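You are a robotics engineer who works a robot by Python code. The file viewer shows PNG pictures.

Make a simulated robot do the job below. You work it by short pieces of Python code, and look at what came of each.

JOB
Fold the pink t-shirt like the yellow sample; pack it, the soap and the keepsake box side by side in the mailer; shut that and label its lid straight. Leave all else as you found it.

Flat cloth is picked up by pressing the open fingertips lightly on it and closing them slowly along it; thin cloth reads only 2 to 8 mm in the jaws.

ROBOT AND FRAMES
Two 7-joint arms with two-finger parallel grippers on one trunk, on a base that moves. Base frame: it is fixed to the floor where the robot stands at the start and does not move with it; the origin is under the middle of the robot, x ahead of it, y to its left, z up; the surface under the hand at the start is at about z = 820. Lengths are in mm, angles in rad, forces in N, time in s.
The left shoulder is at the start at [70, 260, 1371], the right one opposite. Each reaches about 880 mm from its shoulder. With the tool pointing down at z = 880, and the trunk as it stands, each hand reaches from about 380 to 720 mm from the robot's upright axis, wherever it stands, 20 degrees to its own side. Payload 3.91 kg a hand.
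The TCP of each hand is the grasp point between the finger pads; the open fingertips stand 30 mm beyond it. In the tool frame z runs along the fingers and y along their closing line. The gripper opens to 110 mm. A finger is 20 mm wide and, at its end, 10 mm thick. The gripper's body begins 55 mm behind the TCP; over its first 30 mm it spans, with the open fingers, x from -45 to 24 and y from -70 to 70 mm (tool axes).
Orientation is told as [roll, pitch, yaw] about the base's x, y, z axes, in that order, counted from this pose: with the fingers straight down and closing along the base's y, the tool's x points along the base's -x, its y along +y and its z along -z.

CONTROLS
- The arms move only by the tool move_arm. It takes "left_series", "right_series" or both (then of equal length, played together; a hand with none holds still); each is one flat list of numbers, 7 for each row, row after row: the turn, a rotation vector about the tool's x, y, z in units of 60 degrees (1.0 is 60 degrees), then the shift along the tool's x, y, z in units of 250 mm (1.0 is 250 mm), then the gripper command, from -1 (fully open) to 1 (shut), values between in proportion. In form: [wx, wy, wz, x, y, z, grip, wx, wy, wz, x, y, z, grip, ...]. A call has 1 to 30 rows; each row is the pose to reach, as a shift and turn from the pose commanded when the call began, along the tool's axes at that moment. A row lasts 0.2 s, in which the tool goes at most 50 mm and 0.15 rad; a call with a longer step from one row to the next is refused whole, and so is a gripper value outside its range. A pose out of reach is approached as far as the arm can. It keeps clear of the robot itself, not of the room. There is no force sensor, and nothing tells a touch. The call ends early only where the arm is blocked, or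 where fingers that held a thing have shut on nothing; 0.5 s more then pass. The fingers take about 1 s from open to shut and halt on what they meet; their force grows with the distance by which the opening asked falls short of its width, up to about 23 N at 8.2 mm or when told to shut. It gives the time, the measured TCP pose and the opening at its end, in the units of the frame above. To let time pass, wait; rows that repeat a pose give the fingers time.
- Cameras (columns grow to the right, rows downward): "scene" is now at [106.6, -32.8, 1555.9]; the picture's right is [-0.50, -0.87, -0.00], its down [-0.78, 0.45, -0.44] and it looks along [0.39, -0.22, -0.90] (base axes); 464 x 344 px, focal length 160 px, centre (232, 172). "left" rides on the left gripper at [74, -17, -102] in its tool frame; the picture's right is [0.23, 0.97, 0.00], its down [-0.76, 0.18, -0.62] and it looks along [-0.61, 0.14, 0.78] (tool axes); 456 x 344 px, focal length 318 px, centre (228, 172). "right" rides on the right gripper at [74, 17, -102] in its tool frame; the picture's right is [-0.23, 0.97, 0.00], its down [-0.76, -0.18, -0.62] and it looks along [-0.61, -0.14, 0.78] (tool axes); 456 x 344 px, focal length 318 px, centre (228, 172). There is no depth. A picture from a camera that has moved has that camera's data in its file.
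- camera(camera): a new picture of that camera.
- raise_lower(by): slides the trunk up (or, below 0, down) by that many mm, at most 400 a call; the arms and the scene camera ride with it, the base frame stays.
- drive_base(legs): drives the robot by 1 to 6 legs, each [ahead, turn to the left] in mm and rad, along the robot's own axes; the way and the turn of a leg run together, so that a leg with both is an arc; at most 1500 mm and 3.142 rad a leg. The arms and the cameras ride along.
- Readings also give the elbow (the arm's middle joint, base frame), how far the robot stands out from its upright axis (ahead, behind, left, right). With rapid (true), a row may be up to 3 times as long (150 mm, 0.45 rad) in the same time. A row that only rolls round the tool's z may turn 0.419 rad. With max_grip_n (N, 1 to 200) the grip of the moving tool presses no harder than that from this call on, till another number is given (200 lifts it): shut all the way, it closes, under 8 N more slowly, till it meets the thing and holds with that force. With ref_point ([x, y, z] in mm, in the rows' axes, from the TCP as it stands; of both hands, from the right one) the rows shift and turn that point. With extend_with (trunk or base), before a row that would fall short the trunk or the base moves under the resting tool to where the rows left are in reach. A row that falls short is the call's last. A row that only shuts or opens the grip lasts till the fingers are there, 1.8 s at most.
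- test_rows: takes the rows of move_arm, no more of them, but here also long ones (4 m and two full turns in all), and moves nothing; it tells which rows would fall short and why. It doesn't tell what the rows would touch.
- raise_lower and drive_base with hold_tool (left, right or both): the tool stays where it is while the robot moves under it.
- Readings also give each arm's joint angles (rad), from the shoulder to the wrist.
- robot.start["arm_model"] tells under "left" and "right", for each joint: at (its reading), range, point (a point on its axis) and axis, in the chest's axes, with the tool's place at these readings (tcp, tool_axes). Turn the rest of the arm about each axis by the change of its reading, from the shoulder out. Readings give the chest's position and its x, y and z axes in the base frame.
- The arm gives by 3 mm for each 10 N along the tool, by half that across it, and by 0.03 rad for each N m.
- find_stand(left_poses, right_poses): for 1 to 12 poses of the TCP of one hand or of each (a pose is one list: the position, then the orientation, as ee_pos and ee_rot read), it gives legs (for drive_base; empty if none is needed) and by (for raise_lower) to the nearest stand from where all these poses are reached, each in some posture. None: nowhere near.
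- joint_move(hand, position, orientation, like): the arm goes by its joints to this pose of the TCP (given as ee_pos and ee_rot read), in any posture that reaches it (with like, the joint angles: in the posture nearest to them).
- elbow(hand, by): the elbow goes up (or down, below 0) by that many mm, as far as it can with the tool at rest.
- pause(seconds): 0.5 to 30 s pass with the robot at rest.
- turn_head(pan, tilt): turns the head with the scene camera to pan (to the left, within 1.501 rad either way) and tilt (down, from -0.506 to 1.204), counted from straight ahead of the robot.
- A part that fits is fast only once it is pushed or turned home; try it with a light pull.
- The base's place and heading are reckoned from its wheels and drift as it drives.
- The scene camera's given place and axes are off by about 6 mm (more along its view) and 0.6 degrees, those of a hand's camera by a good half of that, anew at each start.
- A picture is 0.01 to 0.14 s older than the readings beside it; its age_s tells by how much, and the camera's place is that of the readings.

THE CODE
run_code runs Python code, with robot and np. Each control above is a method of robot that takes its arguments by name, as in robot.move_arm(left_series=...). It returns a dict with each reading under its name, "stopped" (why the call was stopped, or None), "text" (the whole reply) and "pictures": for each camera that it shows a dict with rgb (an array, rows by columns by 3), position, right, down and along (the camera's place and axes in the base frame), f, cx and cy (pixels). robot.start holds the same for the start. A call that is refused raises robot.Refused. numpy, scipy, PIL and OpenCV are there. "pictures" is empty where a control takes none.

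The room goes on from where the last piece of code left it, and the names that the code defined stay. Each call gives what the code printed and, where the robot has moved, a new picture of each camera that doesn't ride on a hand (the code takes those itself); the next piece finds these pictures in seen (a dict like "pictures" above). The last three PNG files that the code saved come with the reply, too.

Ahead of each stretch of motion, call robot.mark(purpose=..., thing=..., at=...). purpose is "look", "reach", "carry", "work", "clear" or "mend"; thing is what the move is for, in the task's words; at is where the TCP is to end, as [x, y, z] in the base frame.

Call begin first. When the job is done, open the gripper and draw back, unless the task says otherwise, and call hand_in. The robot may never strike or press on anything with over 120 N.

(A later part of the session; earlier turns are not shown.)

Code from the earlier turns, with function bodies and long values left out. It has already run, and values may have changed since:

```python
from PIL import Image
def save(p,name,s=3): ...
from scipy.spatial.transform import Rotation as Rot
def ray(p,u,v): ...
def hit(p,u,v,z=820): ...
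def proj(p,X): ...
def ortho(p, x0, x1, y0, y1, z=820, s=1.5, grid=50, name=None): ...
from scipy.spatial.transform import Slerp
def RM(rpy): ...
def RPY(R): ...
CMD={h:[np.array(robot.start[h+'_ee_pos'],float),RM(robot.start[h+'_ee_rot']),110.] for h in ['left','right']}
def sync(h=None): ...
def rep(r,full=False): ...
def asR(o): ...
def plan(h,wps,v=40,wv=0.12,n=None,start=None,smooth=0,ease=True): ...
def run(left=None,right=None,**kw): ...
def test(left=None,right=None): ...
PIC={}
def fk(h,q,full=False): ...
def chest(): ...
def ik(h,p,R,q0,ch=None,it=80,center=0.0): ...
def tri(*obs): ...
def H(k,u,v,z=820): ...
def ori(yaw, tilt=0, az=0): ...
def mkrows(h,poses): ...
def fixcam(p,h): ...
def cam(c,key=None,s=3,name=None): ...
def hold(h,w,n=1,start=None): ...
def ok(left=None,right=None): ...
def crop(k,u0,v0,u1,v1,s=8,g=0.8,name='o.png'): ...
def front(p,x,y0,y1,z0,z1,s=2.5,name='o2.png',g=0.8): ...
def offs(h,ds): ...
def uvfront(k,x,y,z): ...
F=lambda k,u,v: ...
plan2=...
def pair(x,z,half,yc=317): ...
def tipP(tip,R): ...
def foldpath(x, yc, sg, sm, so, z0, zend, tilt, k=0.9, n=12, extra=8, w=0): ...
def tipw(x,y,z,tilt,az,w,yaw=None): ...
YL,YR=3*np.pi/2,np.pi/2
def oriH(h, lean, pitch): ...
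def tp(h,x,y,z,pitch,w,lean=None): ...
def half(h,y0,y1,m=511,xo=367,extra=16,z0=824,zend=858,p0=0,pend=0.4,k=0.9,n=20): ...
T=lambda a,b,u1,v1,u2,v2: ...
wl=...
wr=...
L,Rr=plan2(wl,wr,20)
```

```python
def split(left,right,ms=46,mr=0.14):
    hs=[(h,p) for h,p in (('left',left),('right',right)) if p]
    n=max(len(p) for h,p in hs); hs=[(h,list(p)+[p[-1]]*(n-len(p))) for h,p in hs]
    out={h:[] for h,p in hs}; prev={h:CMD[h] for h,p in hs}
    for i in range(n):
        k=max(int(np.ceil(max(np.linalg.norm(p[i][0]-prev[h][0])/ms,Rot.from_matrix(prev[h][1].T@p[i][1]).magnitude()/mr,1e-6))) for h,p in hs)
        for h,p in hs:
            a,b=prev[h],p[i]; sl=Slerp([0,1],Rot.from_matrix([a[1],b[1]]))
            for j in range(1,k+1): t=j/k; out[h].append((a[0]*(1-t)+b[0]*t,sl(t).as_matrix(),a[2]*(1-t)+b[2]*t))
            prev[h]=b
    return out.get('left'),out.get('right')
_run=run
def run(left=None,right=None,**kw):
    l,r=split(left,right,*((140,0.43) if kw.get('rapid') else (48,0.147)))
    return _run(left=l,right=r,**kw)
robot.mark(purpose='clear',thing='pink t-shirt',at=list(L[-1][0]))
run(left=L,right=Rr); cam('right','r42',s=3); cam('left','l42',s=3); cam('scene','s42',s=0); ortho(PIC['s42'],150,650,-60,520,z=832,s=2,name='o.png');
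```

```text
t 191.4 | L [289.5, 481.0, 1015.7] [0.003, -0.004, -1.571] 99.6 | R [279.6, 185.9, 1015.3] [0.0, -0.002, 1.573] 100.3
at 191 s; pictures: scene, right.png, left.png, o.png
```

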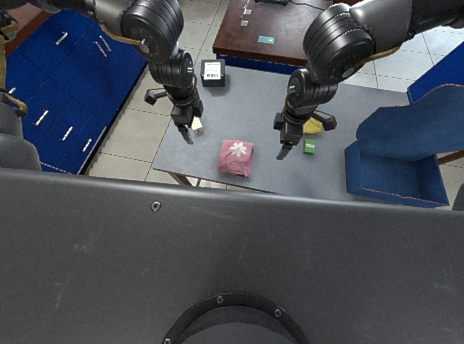

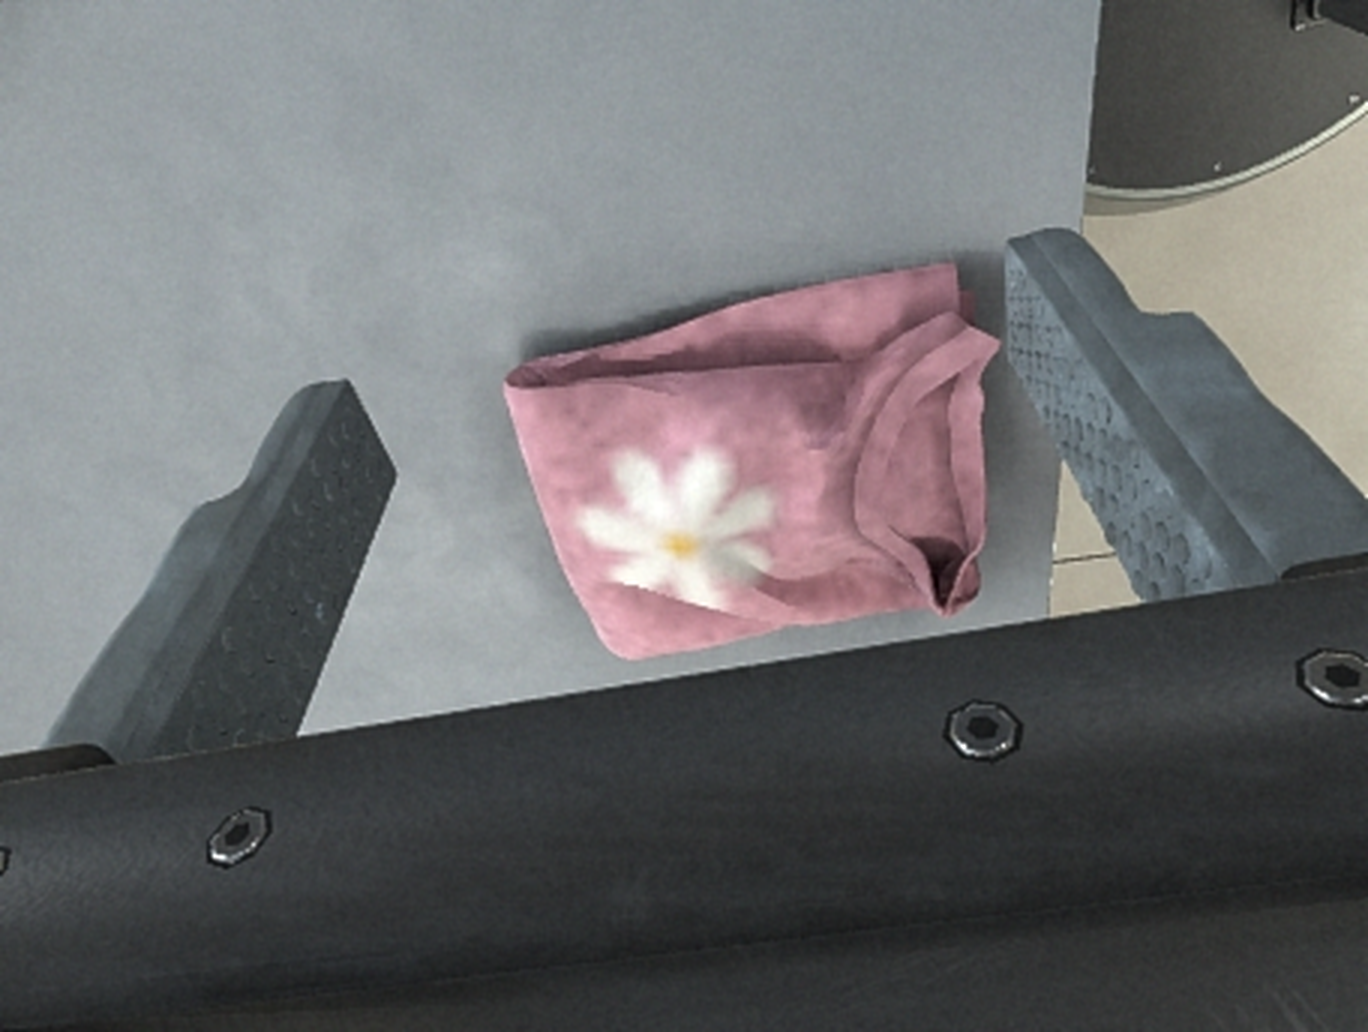

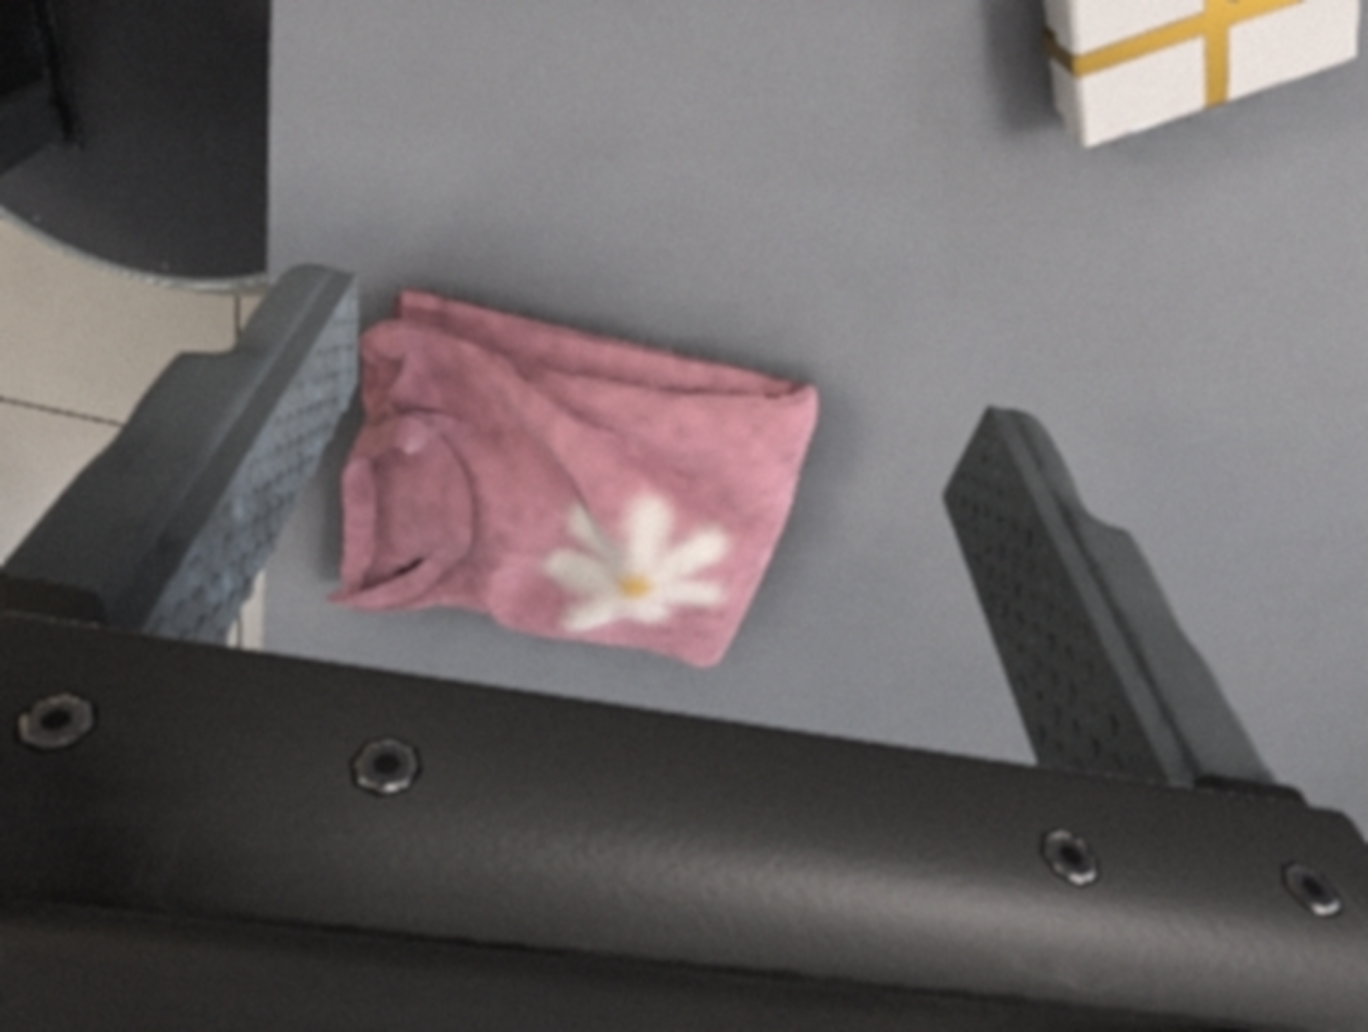

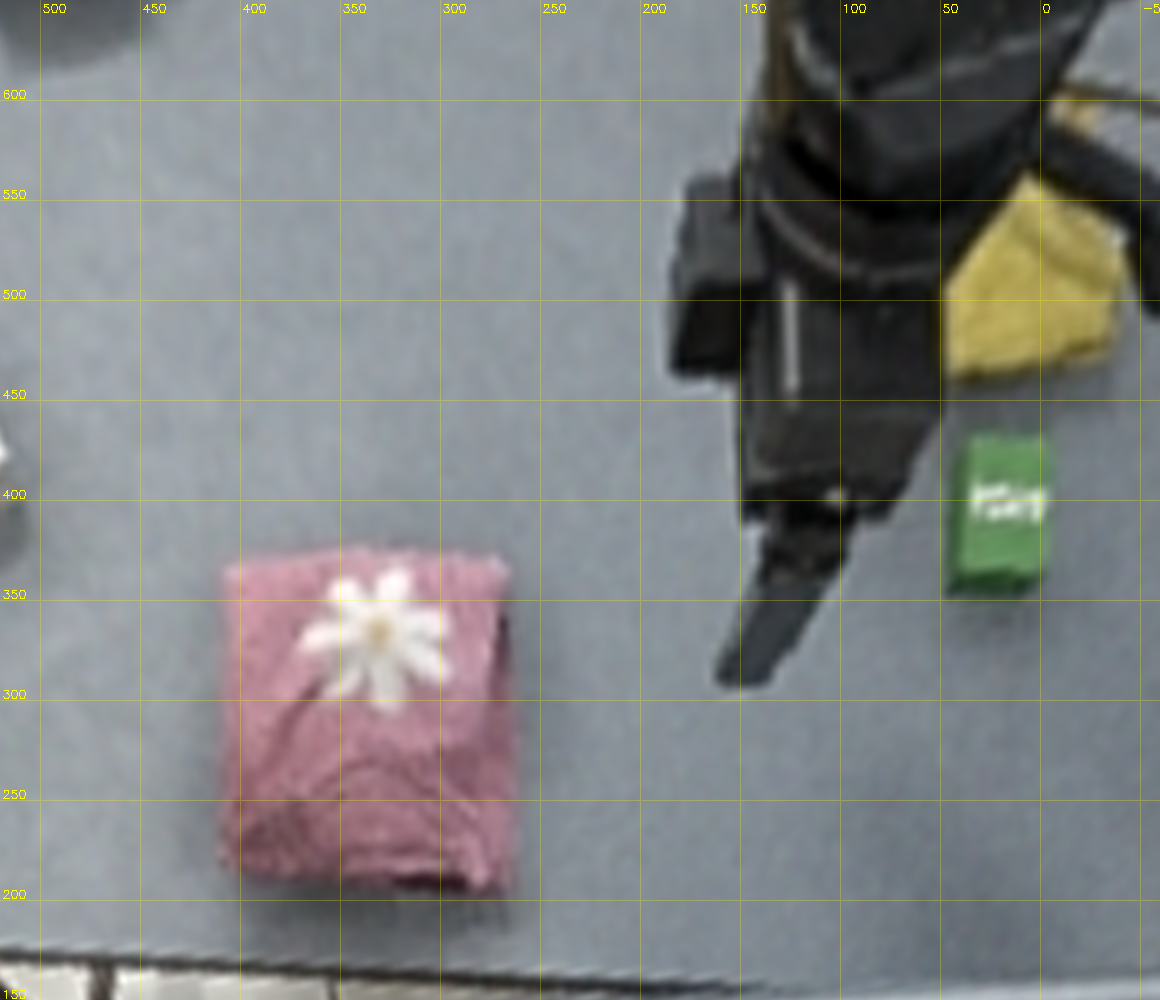

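```python
T3=lambda a,b,u1,v1,u2,v2: tri((a,u1,v1),(b,u2,v2))
print('flower',T3('r42','l42',682,545,635,585))
print('right neck pt',T3('r42','l42',1000,345,330,600))
print('left neck pt',T3('r42','l42',945,615,410,440))
print('front neckline',T3('r42','l42',855,515,474,520))
print('back neck',T3('r42','l42',985,470,343,520))
print('crease R',T3('r42','l42',505,382,708,665),'crease L',T3('r42','l42',622,657,817,395))
a=ortho(PIC['l42'],170,390,230,430,z=835,s=3,grid=20); b=ortho(PIC['r42'],170,390,230,430,z=835,s=3,grid=20)
Image.fromarray(np.hstack([a,b])).save('o2.png')
print('gift corners',[H('l33',u*1.5,v*1.5,850) for u,v in [(92,192),(205,128),(285,245),(218,345)]])
print('gift centre',tri(('l33',217*1.5,261*1.5),('l27',803,48)),tri(('l33',217*1.5,261*1.5),('l42',1220,18)))
print('gift corner',tri(('l34',47*1.5,281*1.5),('l42',1358,55)), H('l34',100*1.5,225*1.5,821),H('l34',252*1.5,405*1.5,821))
crop('s42',990,270,1392,660,s=8,g=0.55,name='o.png')
crop('l34',0,300,450,700,s=6,g=1,name='o3.png')
```

```text
flower (array([310. , 324.4, 860.2]), [0.7, 0.7])
right neck pt (array([197.3, 277.6, 846.8]), [0.2, 0.2])
left neck pt (array([225.3, 374.2, 865. ]), [1.3, 1.3])
front neckline (array([249. , 333.2, 849.8]), [0.9, 0.9])
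back neck (array([203.5, 323.2, 850.4]), [1.0, 1.0])
crease R (array([355.3, 261.4, 835. ]), [2.2, 2.2]) crease L (array([356. , 402. , 833.5]), [0.8, 0.8])
gift corners [array([437. , 576.7, 850. ]), array([463.7, 541.9, 850. ]), array([429.6, 518.5, 850. ]), array([383. , 541.3, 850. ])]
gift centre (array([418.3, 539.5, 849.6]), [1.1, 1.1]) (array([417.8, 540.4, 848. ]), [0.5, 0.5])
gift corner (array([458.8, 540.5, 846.5]), [0.3, 0.3]) [457.9 541.2 821. ] [405.  506.2 821. ]
at 191 s; pictures: o2.png, o.png, o3.png
```

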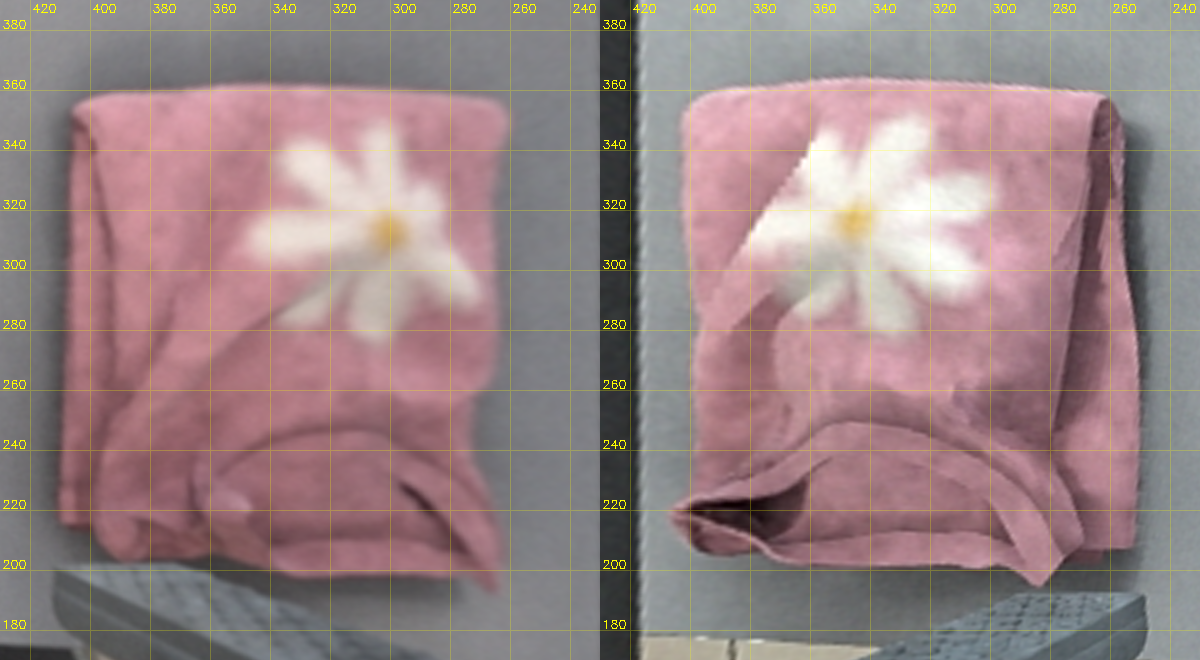

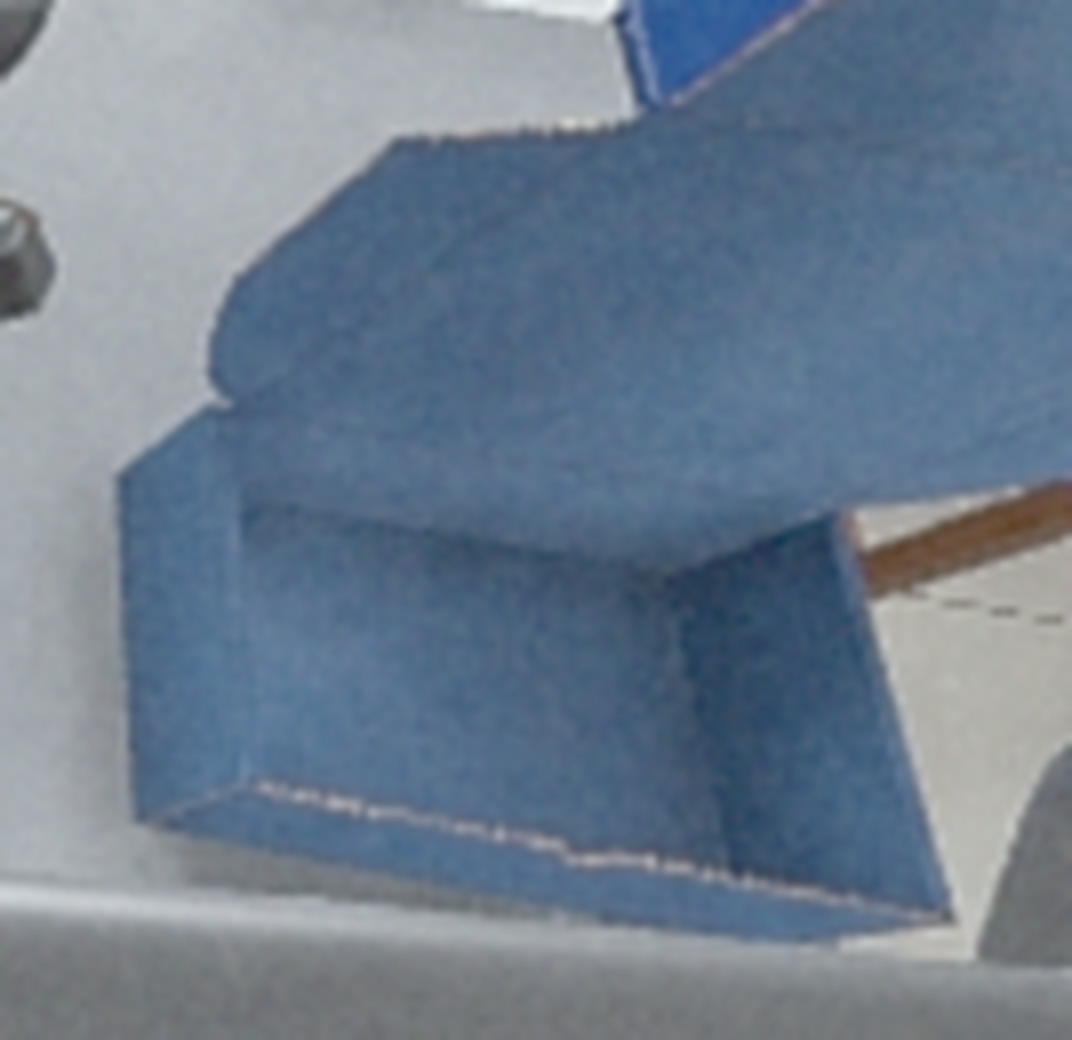

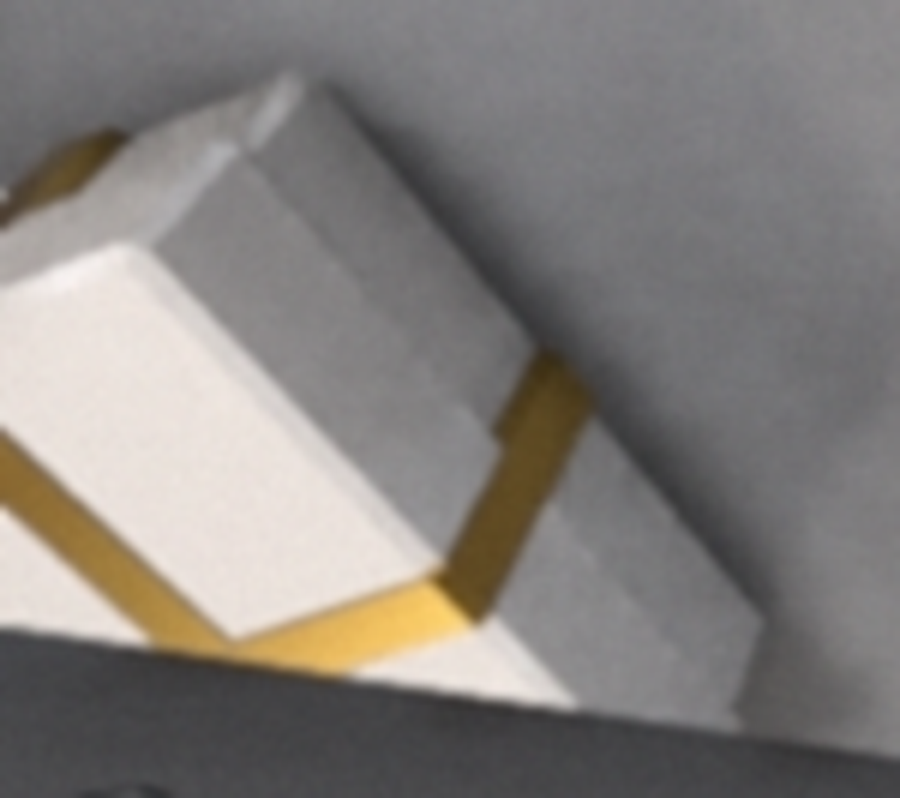

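```python
def v(h,x,y,z,w,yaw): return ([x,y,z+30],ori(yaw),w)
Rr=plan('right',[v('right',298,310,885,34,YR),v('right',298,325,860,34,YR)],v=40,smooth=0.6)
Rr+=plan('right',[v('right',298,325,829,34,YR)],n=4,start=Rr[-1],ease=False)
if ok(right=Rr):
    robot.mark(purpose='work',thing='pink t-shirt',at=[298,325,859])
    run(right=Rr); cam('left','l43',s=2)
    Rr=plan('right',[v('right',298,325,870,34,YR),v('right',240,325,900,50,YR)],v=30,smooth=0.6)
    run(right=Rr); cam('left','l44',s=2,name='o.png'); cam('right','r44',s=2)
```

```text
every row is in reach
t 193.9 | L [289.0, 480.7, 1014.6] [0.005, -0.004, -1.571] 99.6 | R [297.6, 326.4, 862.0] [-0.002, 0.002, 1.573] 33.9
t 195.7 | L [289.5, 481.3, 1014.7] [0.005, -0.004, -1.571] 99.6 | R [239.5, 325.9, 930.5] [-0.005, 0.002, 1.573] 50.1
at 196 s; pictures: scene, left.png, o.png, right.png
```

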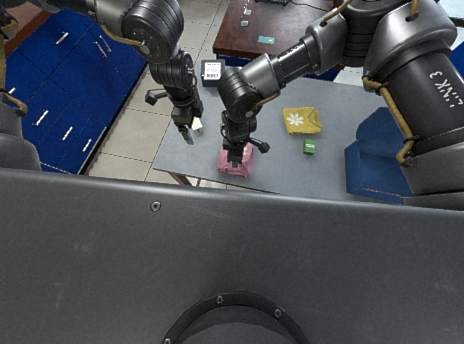

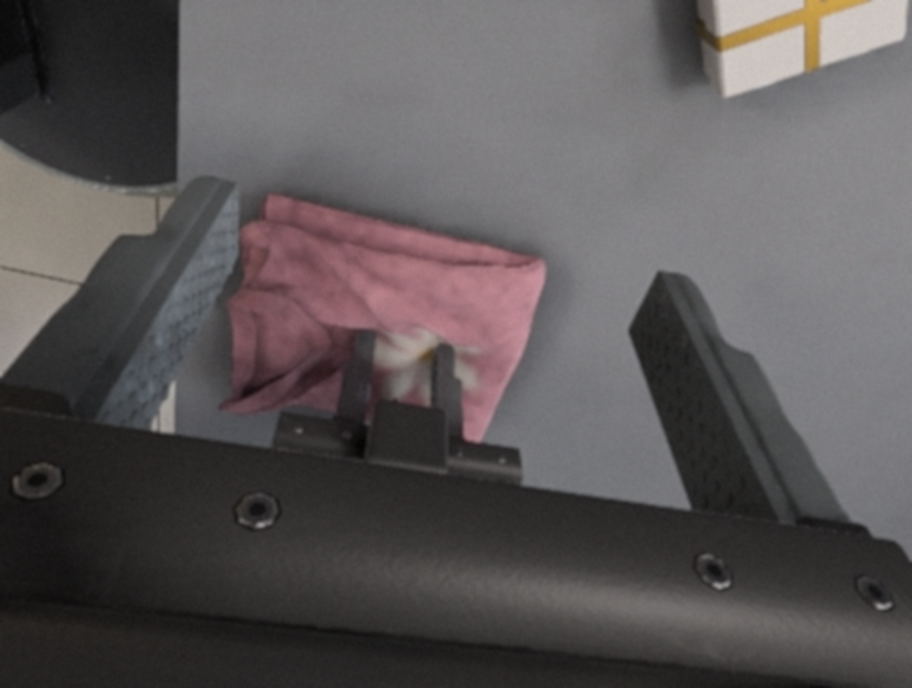

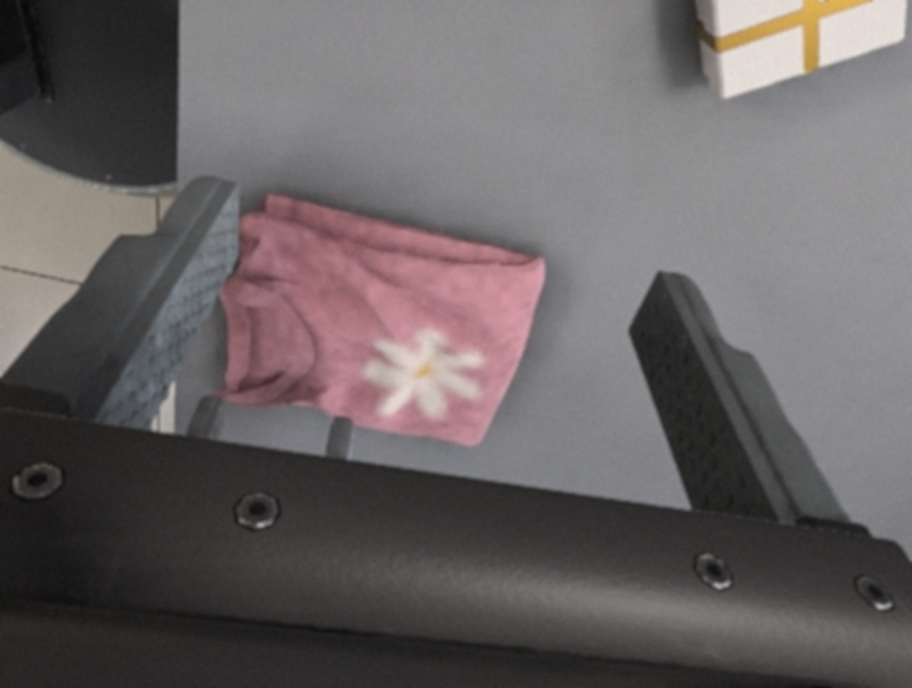

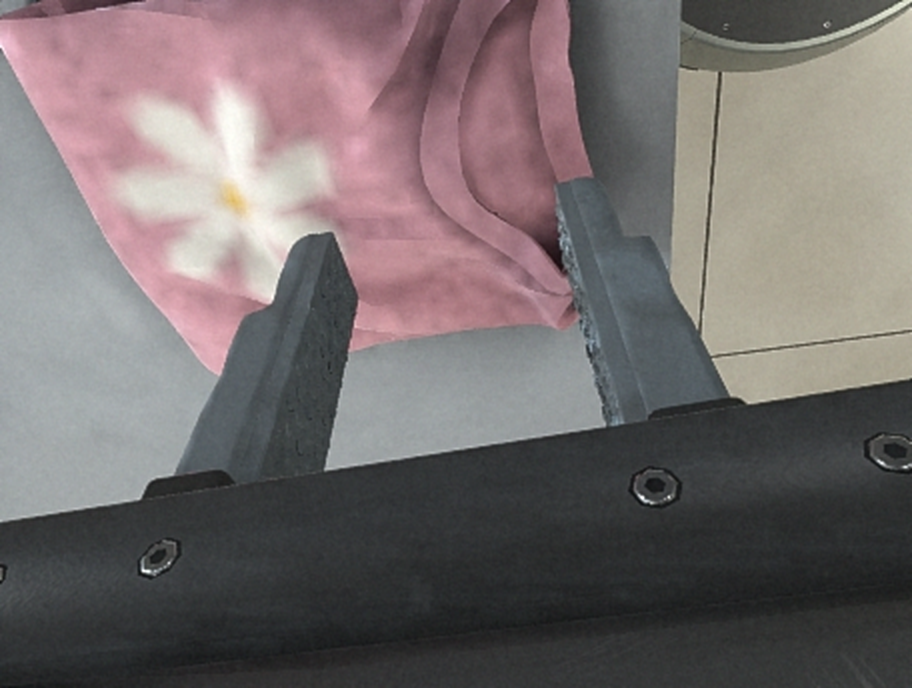

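```python
print('flower',T('r44','l44',234,198,425,371))
print('neckline',T('r44','l44',423,170,317,350))
for k in ['s42','s36','s27','s3','s2']:
    pass
# mailer corners from scene pictures at two places
def sc(u,v): return (990+u*3/8,270+v*3/8)
for nm,uv,z in [('front left bottom',sc(138,822),820),('back left bottom',sc(120,478),820),('front left top',sc(245,785),890),('front right top',sc(955,918),890),('back right top',sc(850,512),890),('back left top',sc(210,406),890)]:
    print(nm,H('s42',*uv,z))
```

```text
flower (array([310. , 325.2, 844.2]), [0.4, 0.4])
neckline (array([249.2, 328.7, 846.1]), [0.3, 0.3])
front left bottom [ 207.3 -135.8  820. ]
back left bottom [ 410.2 -145.5  820. ]
front left top [ 207.5 -137.8  890. ]
front right top [ 194.6 -438.8  890. ]
back right top [ 400.5 -453.2  890. ]
back left top [ 413.2 -146.   890. ]
at 196 s; pictures: none, as the robot has not moved
```

```python
def tr(x,y,z,pitch,w): return tp('right',x,y,z,pitch,w,0)
oK=ori(3.725,0.3,0.583); cK=np.array([420,541.5,830.])
gK=tipP(cK,oK)
wl=[([350,505,985],ori(4.2,0.15,0.583),80),(gK-oK[:,2]*60,oK,70)]
wr=[tr(219,333,868,0.14,52),tr(219,333,823,0.14,52)]
L,Rr=plan2(wl,wr,10)
if ok(left=L+[(gK,oK,70)],right=Rr):
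    robot.mark(purpose='reach',thing='pink t-shirt',at=list(Rr[-1][0]))
    run(left=L,right=Rr); cam('right','r45',s=2); cam('left','l45',s=2)
    ortho(PIC['l45'],360,480,480,600,z=848,s=6,grid=10,name='o.png');
```

```text
every row is in reach
t 198.2 | L [397.3, 528.0, 916.0] [-0.002, 0.3, -2.555] 70.6 | R [214.3, 334.0, 855.6] [-0.147, -0.002, 1.571] 50.4
at 198 s; pictures: scene, right.png, left.png, o.png
```

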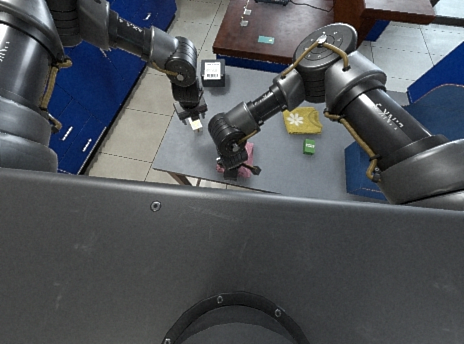

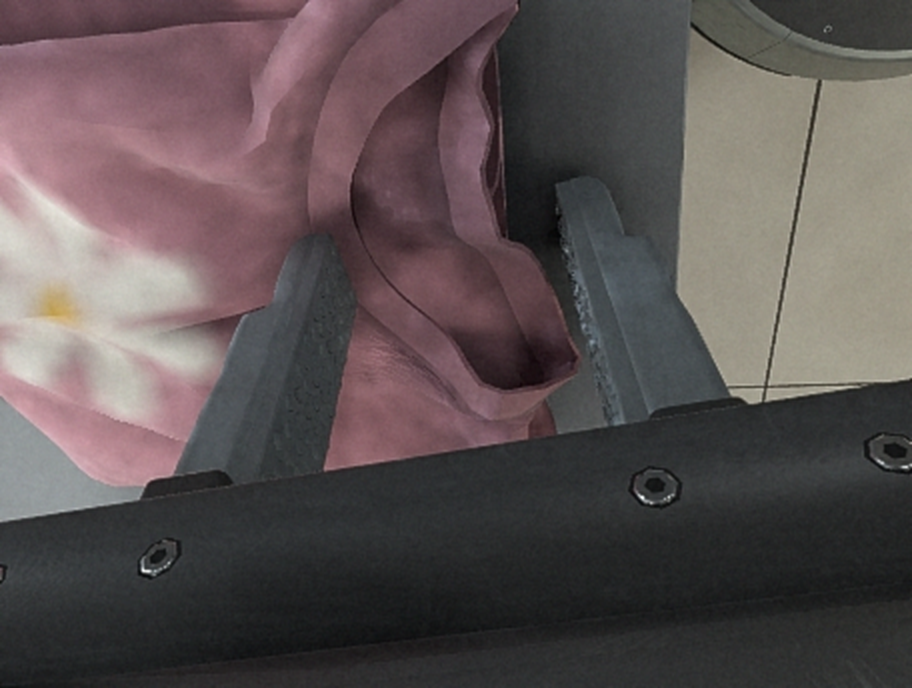

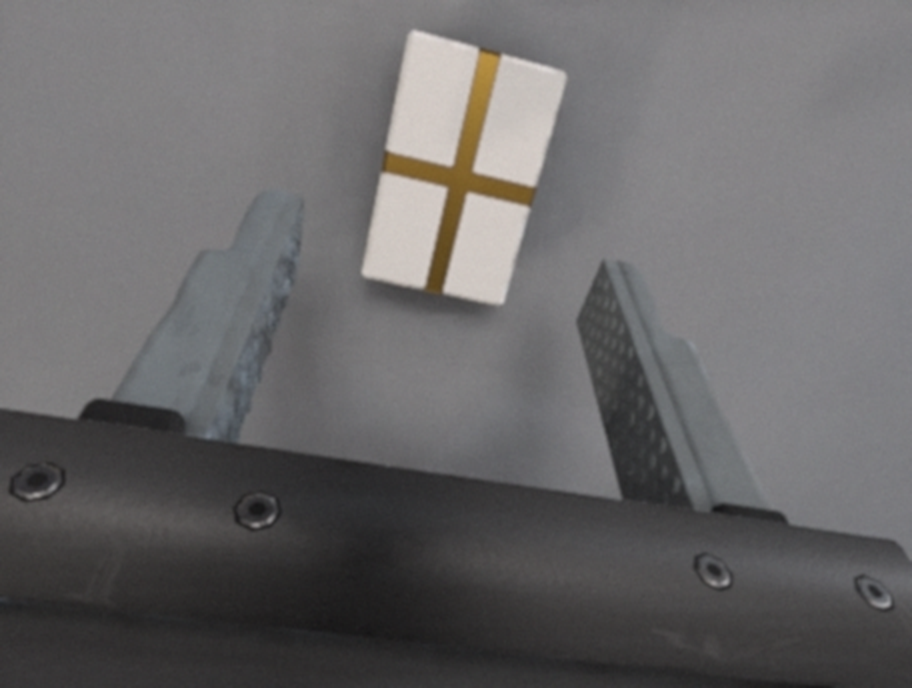

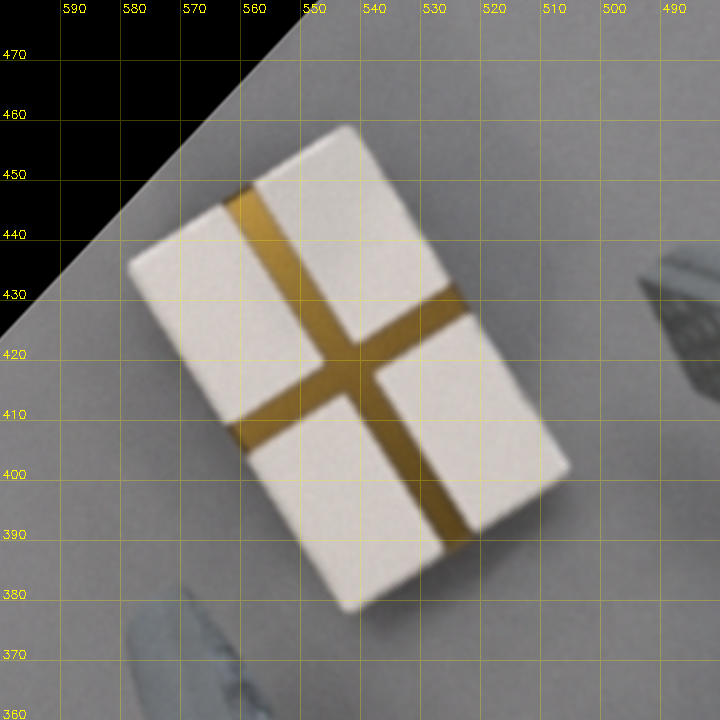

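```python
robot.mark(purpose='reach',thing='pink t-shirt',at=list(tr(238,333,823,0.3,0)[0]))
Rr=plan('right',[tr(238,333,823,0.3,0)],n=9,ease=False)
if ok(right=Rr):
    run(right=Rr+[Rr[-1]]); cam('right','r46',s=2)
    oK=ori(np.pi+0.568,0.3,0.568); gK=tipP([421,543.5,830.],oK)
    robot.mark(purpose='reach',thing='keepsake box',at=list(gK))
    run(left=plan('left',[(gK,oK,64)],v=22))
    run(left=hold('left',0),max_grip_n=8); cam('left','l46',s=2)
```

```text
every row is in reach
t 200.5 | L [396.2, 528.2, 916.5] [0.0, 0.3, -2.562] 70.6 | R [227.1, 334.6, 855.8] [-0.302, 0.002, 1.574] 8.4
t 202.8 | L [413.0, 540.3, 858.4] [0.0, 0.302, -2.569] 65.0 | R [227.3, 334.6, 855.8] [-0.302, 0.002, 1.574] 8.3
t 205.0 | L [413.1, 539.7, 858.4] [0.002, 0.304, -2.569] 44.4 | R [227.3, 334.6, 855.9] [-0.302, 0.002, 1.574] 8.3
at 205 s; pictures: scene, right.png, left.png
```

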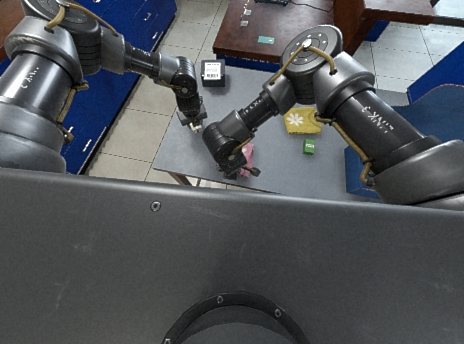

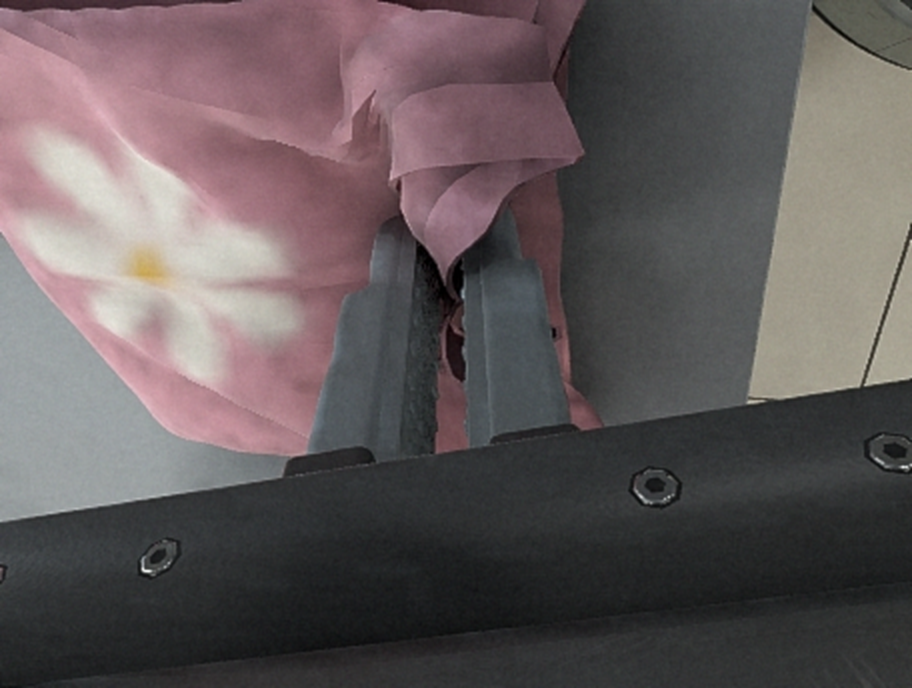

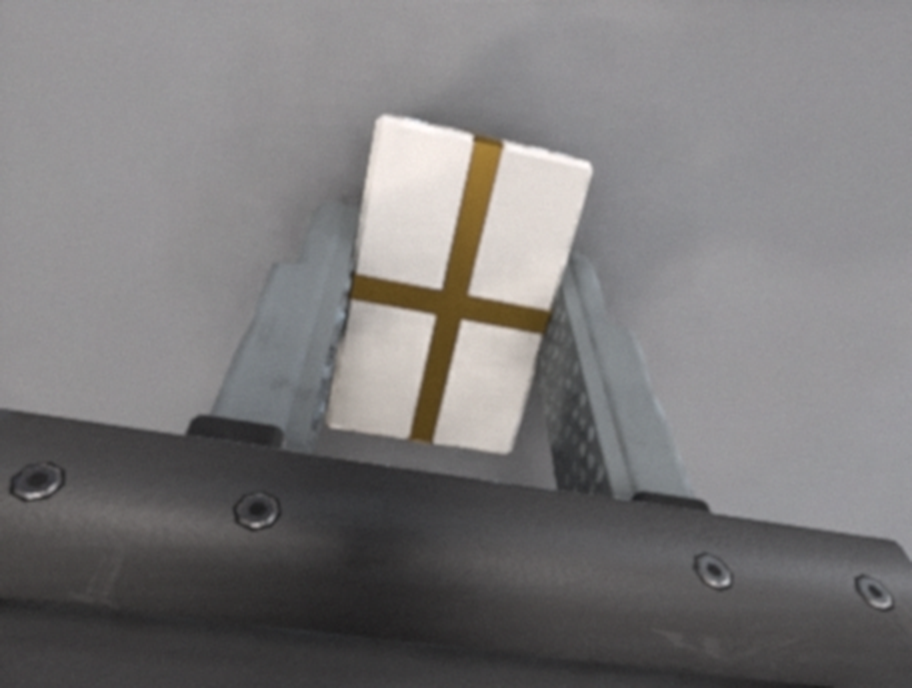

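```python
robot.mark(purpose='carry',thing='pink t-shirt',at=list(tr(246,333,862,0.3,0)[0]))
Rr=plan('right',[tr(246,333,862,0.3,0)],n=5)
L=plan('left',[(gK+[0,0,70],oK,0)],n=5)
run(left=L,right=Rr); cam('right','r47',s=3); cam('scene','s47',s=0); crop('s47',570,330,870,570,s=10,name='o.png')
```

```text
t 206.5 | L [413.9, 540.0, 928.3] [0.002, 0.304, -2.569] 44.3 | R [237.0, 333.4, 891.0] [-0.298, 0.004, 1.573] 6.2
at 207 s; pictures: scene, right.png, o.png
```

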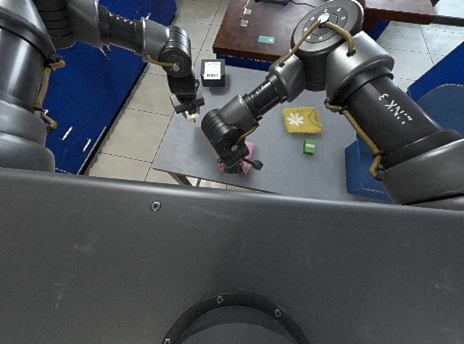

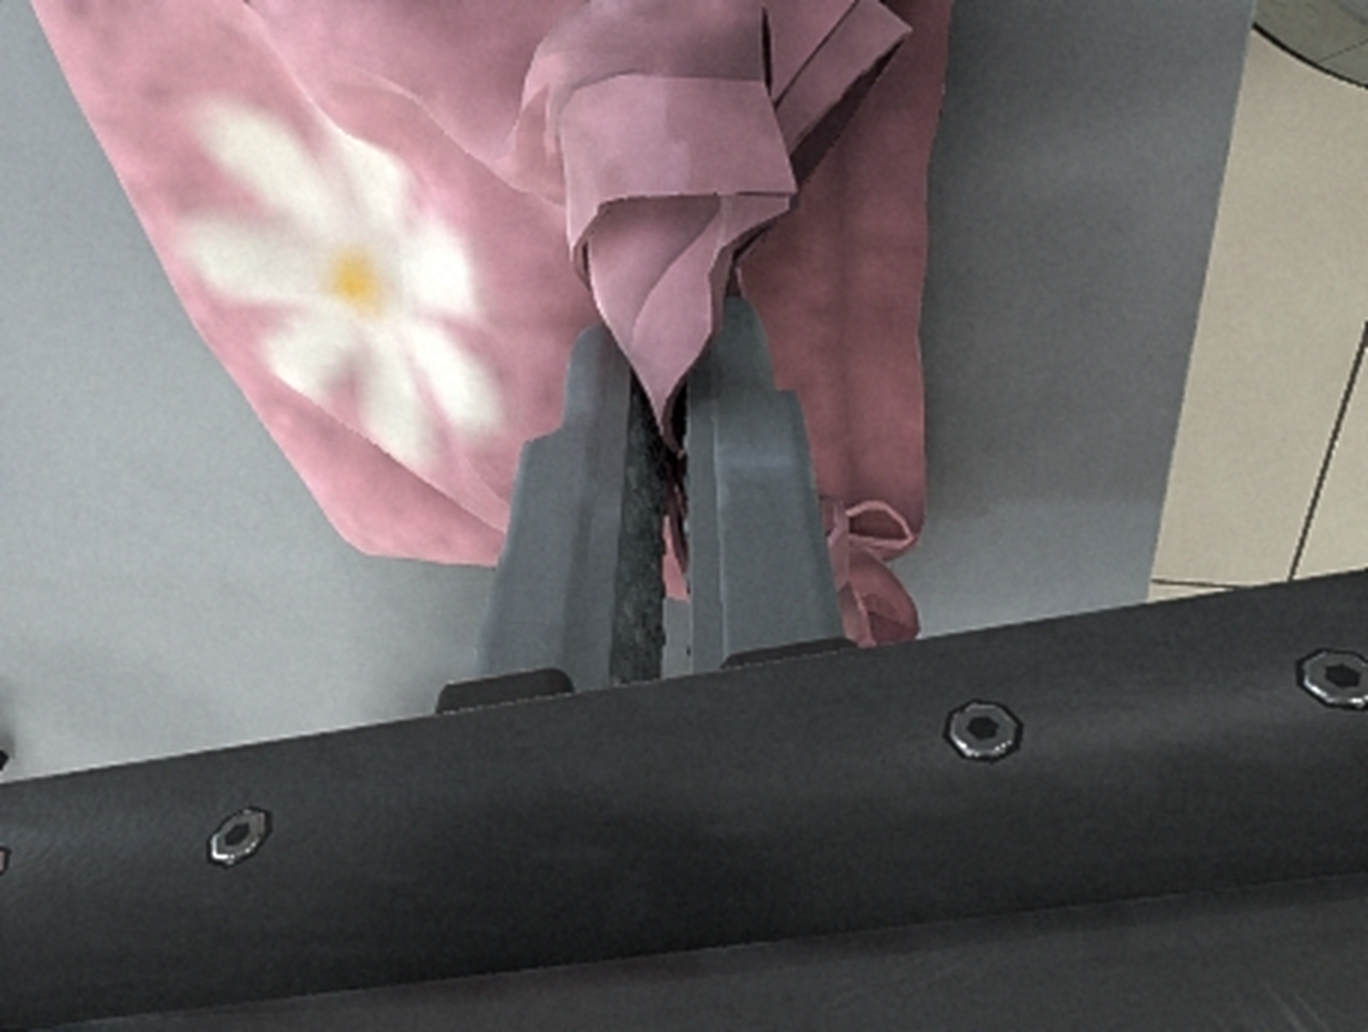

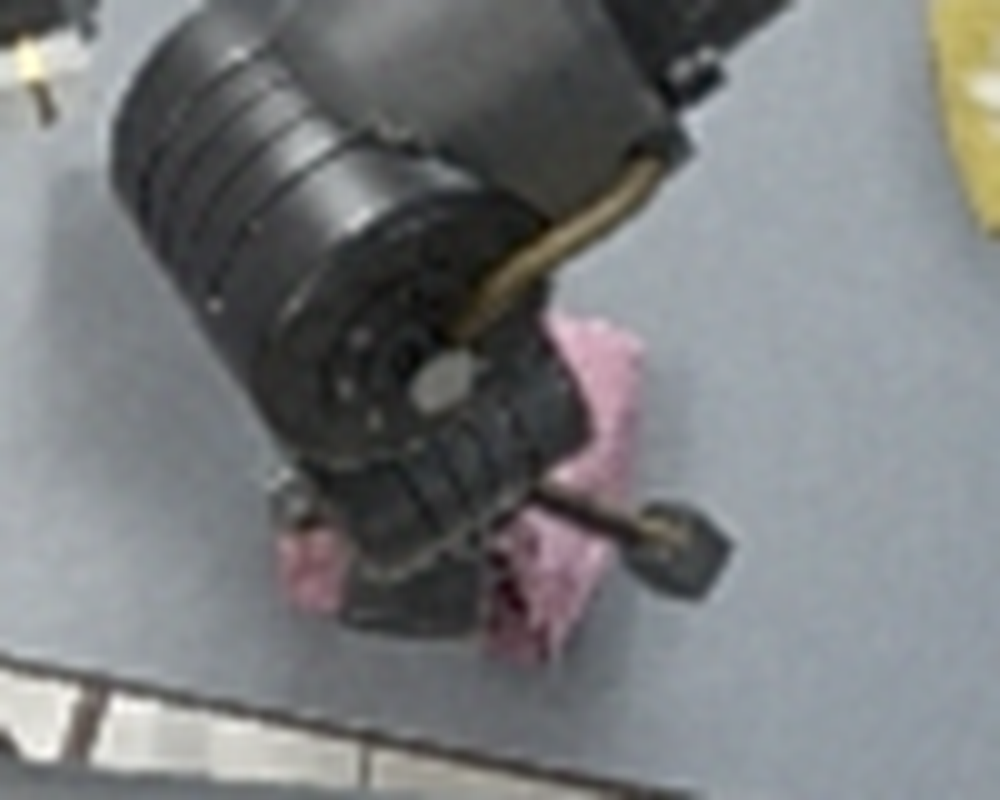

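```python
def oc(xo,zo,w,p,y=333): return tr(xo+(w/2+10)*np.cos(p),y,zo+(w/2+10)*np.sin(p),p,w)
a=tr(240,333,836,0.3,0)
Rr=[tr(243,333,848,0.3,0),a,oc(216,829,18,0.28),oc(205,827,32,0.25),oc(205,823,32,0.26),oc(205,819,32,0.26)]
cl=[oc(205+(32-w)*0.93,819,w,min(0.52,np.arcsin(11/(max(w,10)+10)))) for w in (28,24,20,16,12,8)]
cl+= [(cl[-1][0],cl[-1][1],0)]*2
if ok(right=Rr+cl):
    robot.mark(purpose='mend',thing='pink t-shirt',at=list(Rr[-1][0]))
    run(right=Rr); cam('right','r48',s=3)
```

```text
every row is in reach
t 208.2 | L [413.8, 539.9, 928.1] [0.002, 0.304, -2.569] 44.3 | R [222.6, 333.8, 855.9] [-0.258, 0.0, 1.573] 31.6
at 208 s; pictures: scene, right.png
```

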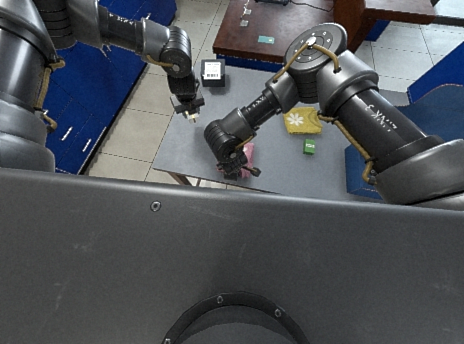

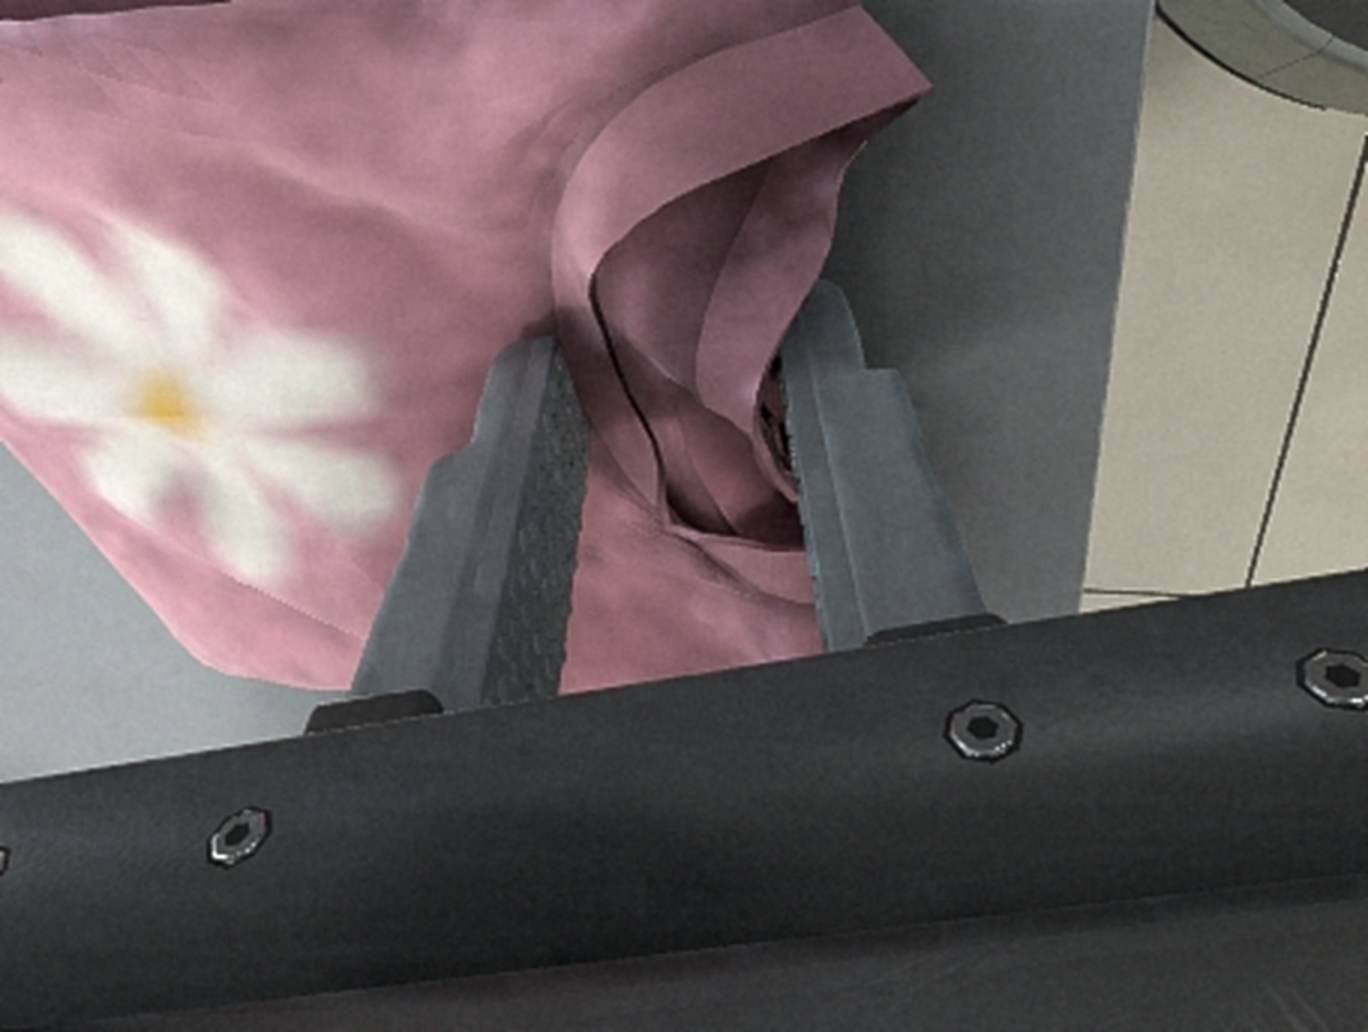

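```python
Rr=[oc(205,819.5,34,0.38),oc(205,819.5,50,0.36),oc(205,819,50,0.27),oc(205,818,50,0.2)]
cl=[oc(205+(50-w)*0.97,818,w,min(0.55,np.arcsin(12/(max(w,10)+10)))) for w in (45,40,35,30,25,20,15,10)]
cl+= [(cl[-1][0],cl[-1][1],0)]*2
if ok(right=Rr+cl):
    run(right=Rr+cl); cam('right','r49',s=3)
```

```text
every row is in reach
t 214.2 | L [413.3, 540.0, 928.3] [0.002, 0.304, -2.569] 44.3 | R [241.4, 333.9, 853.5] [-0.534, -0.009, 1.571] 8.9
at 214 s; pictures: scene, right.png
```

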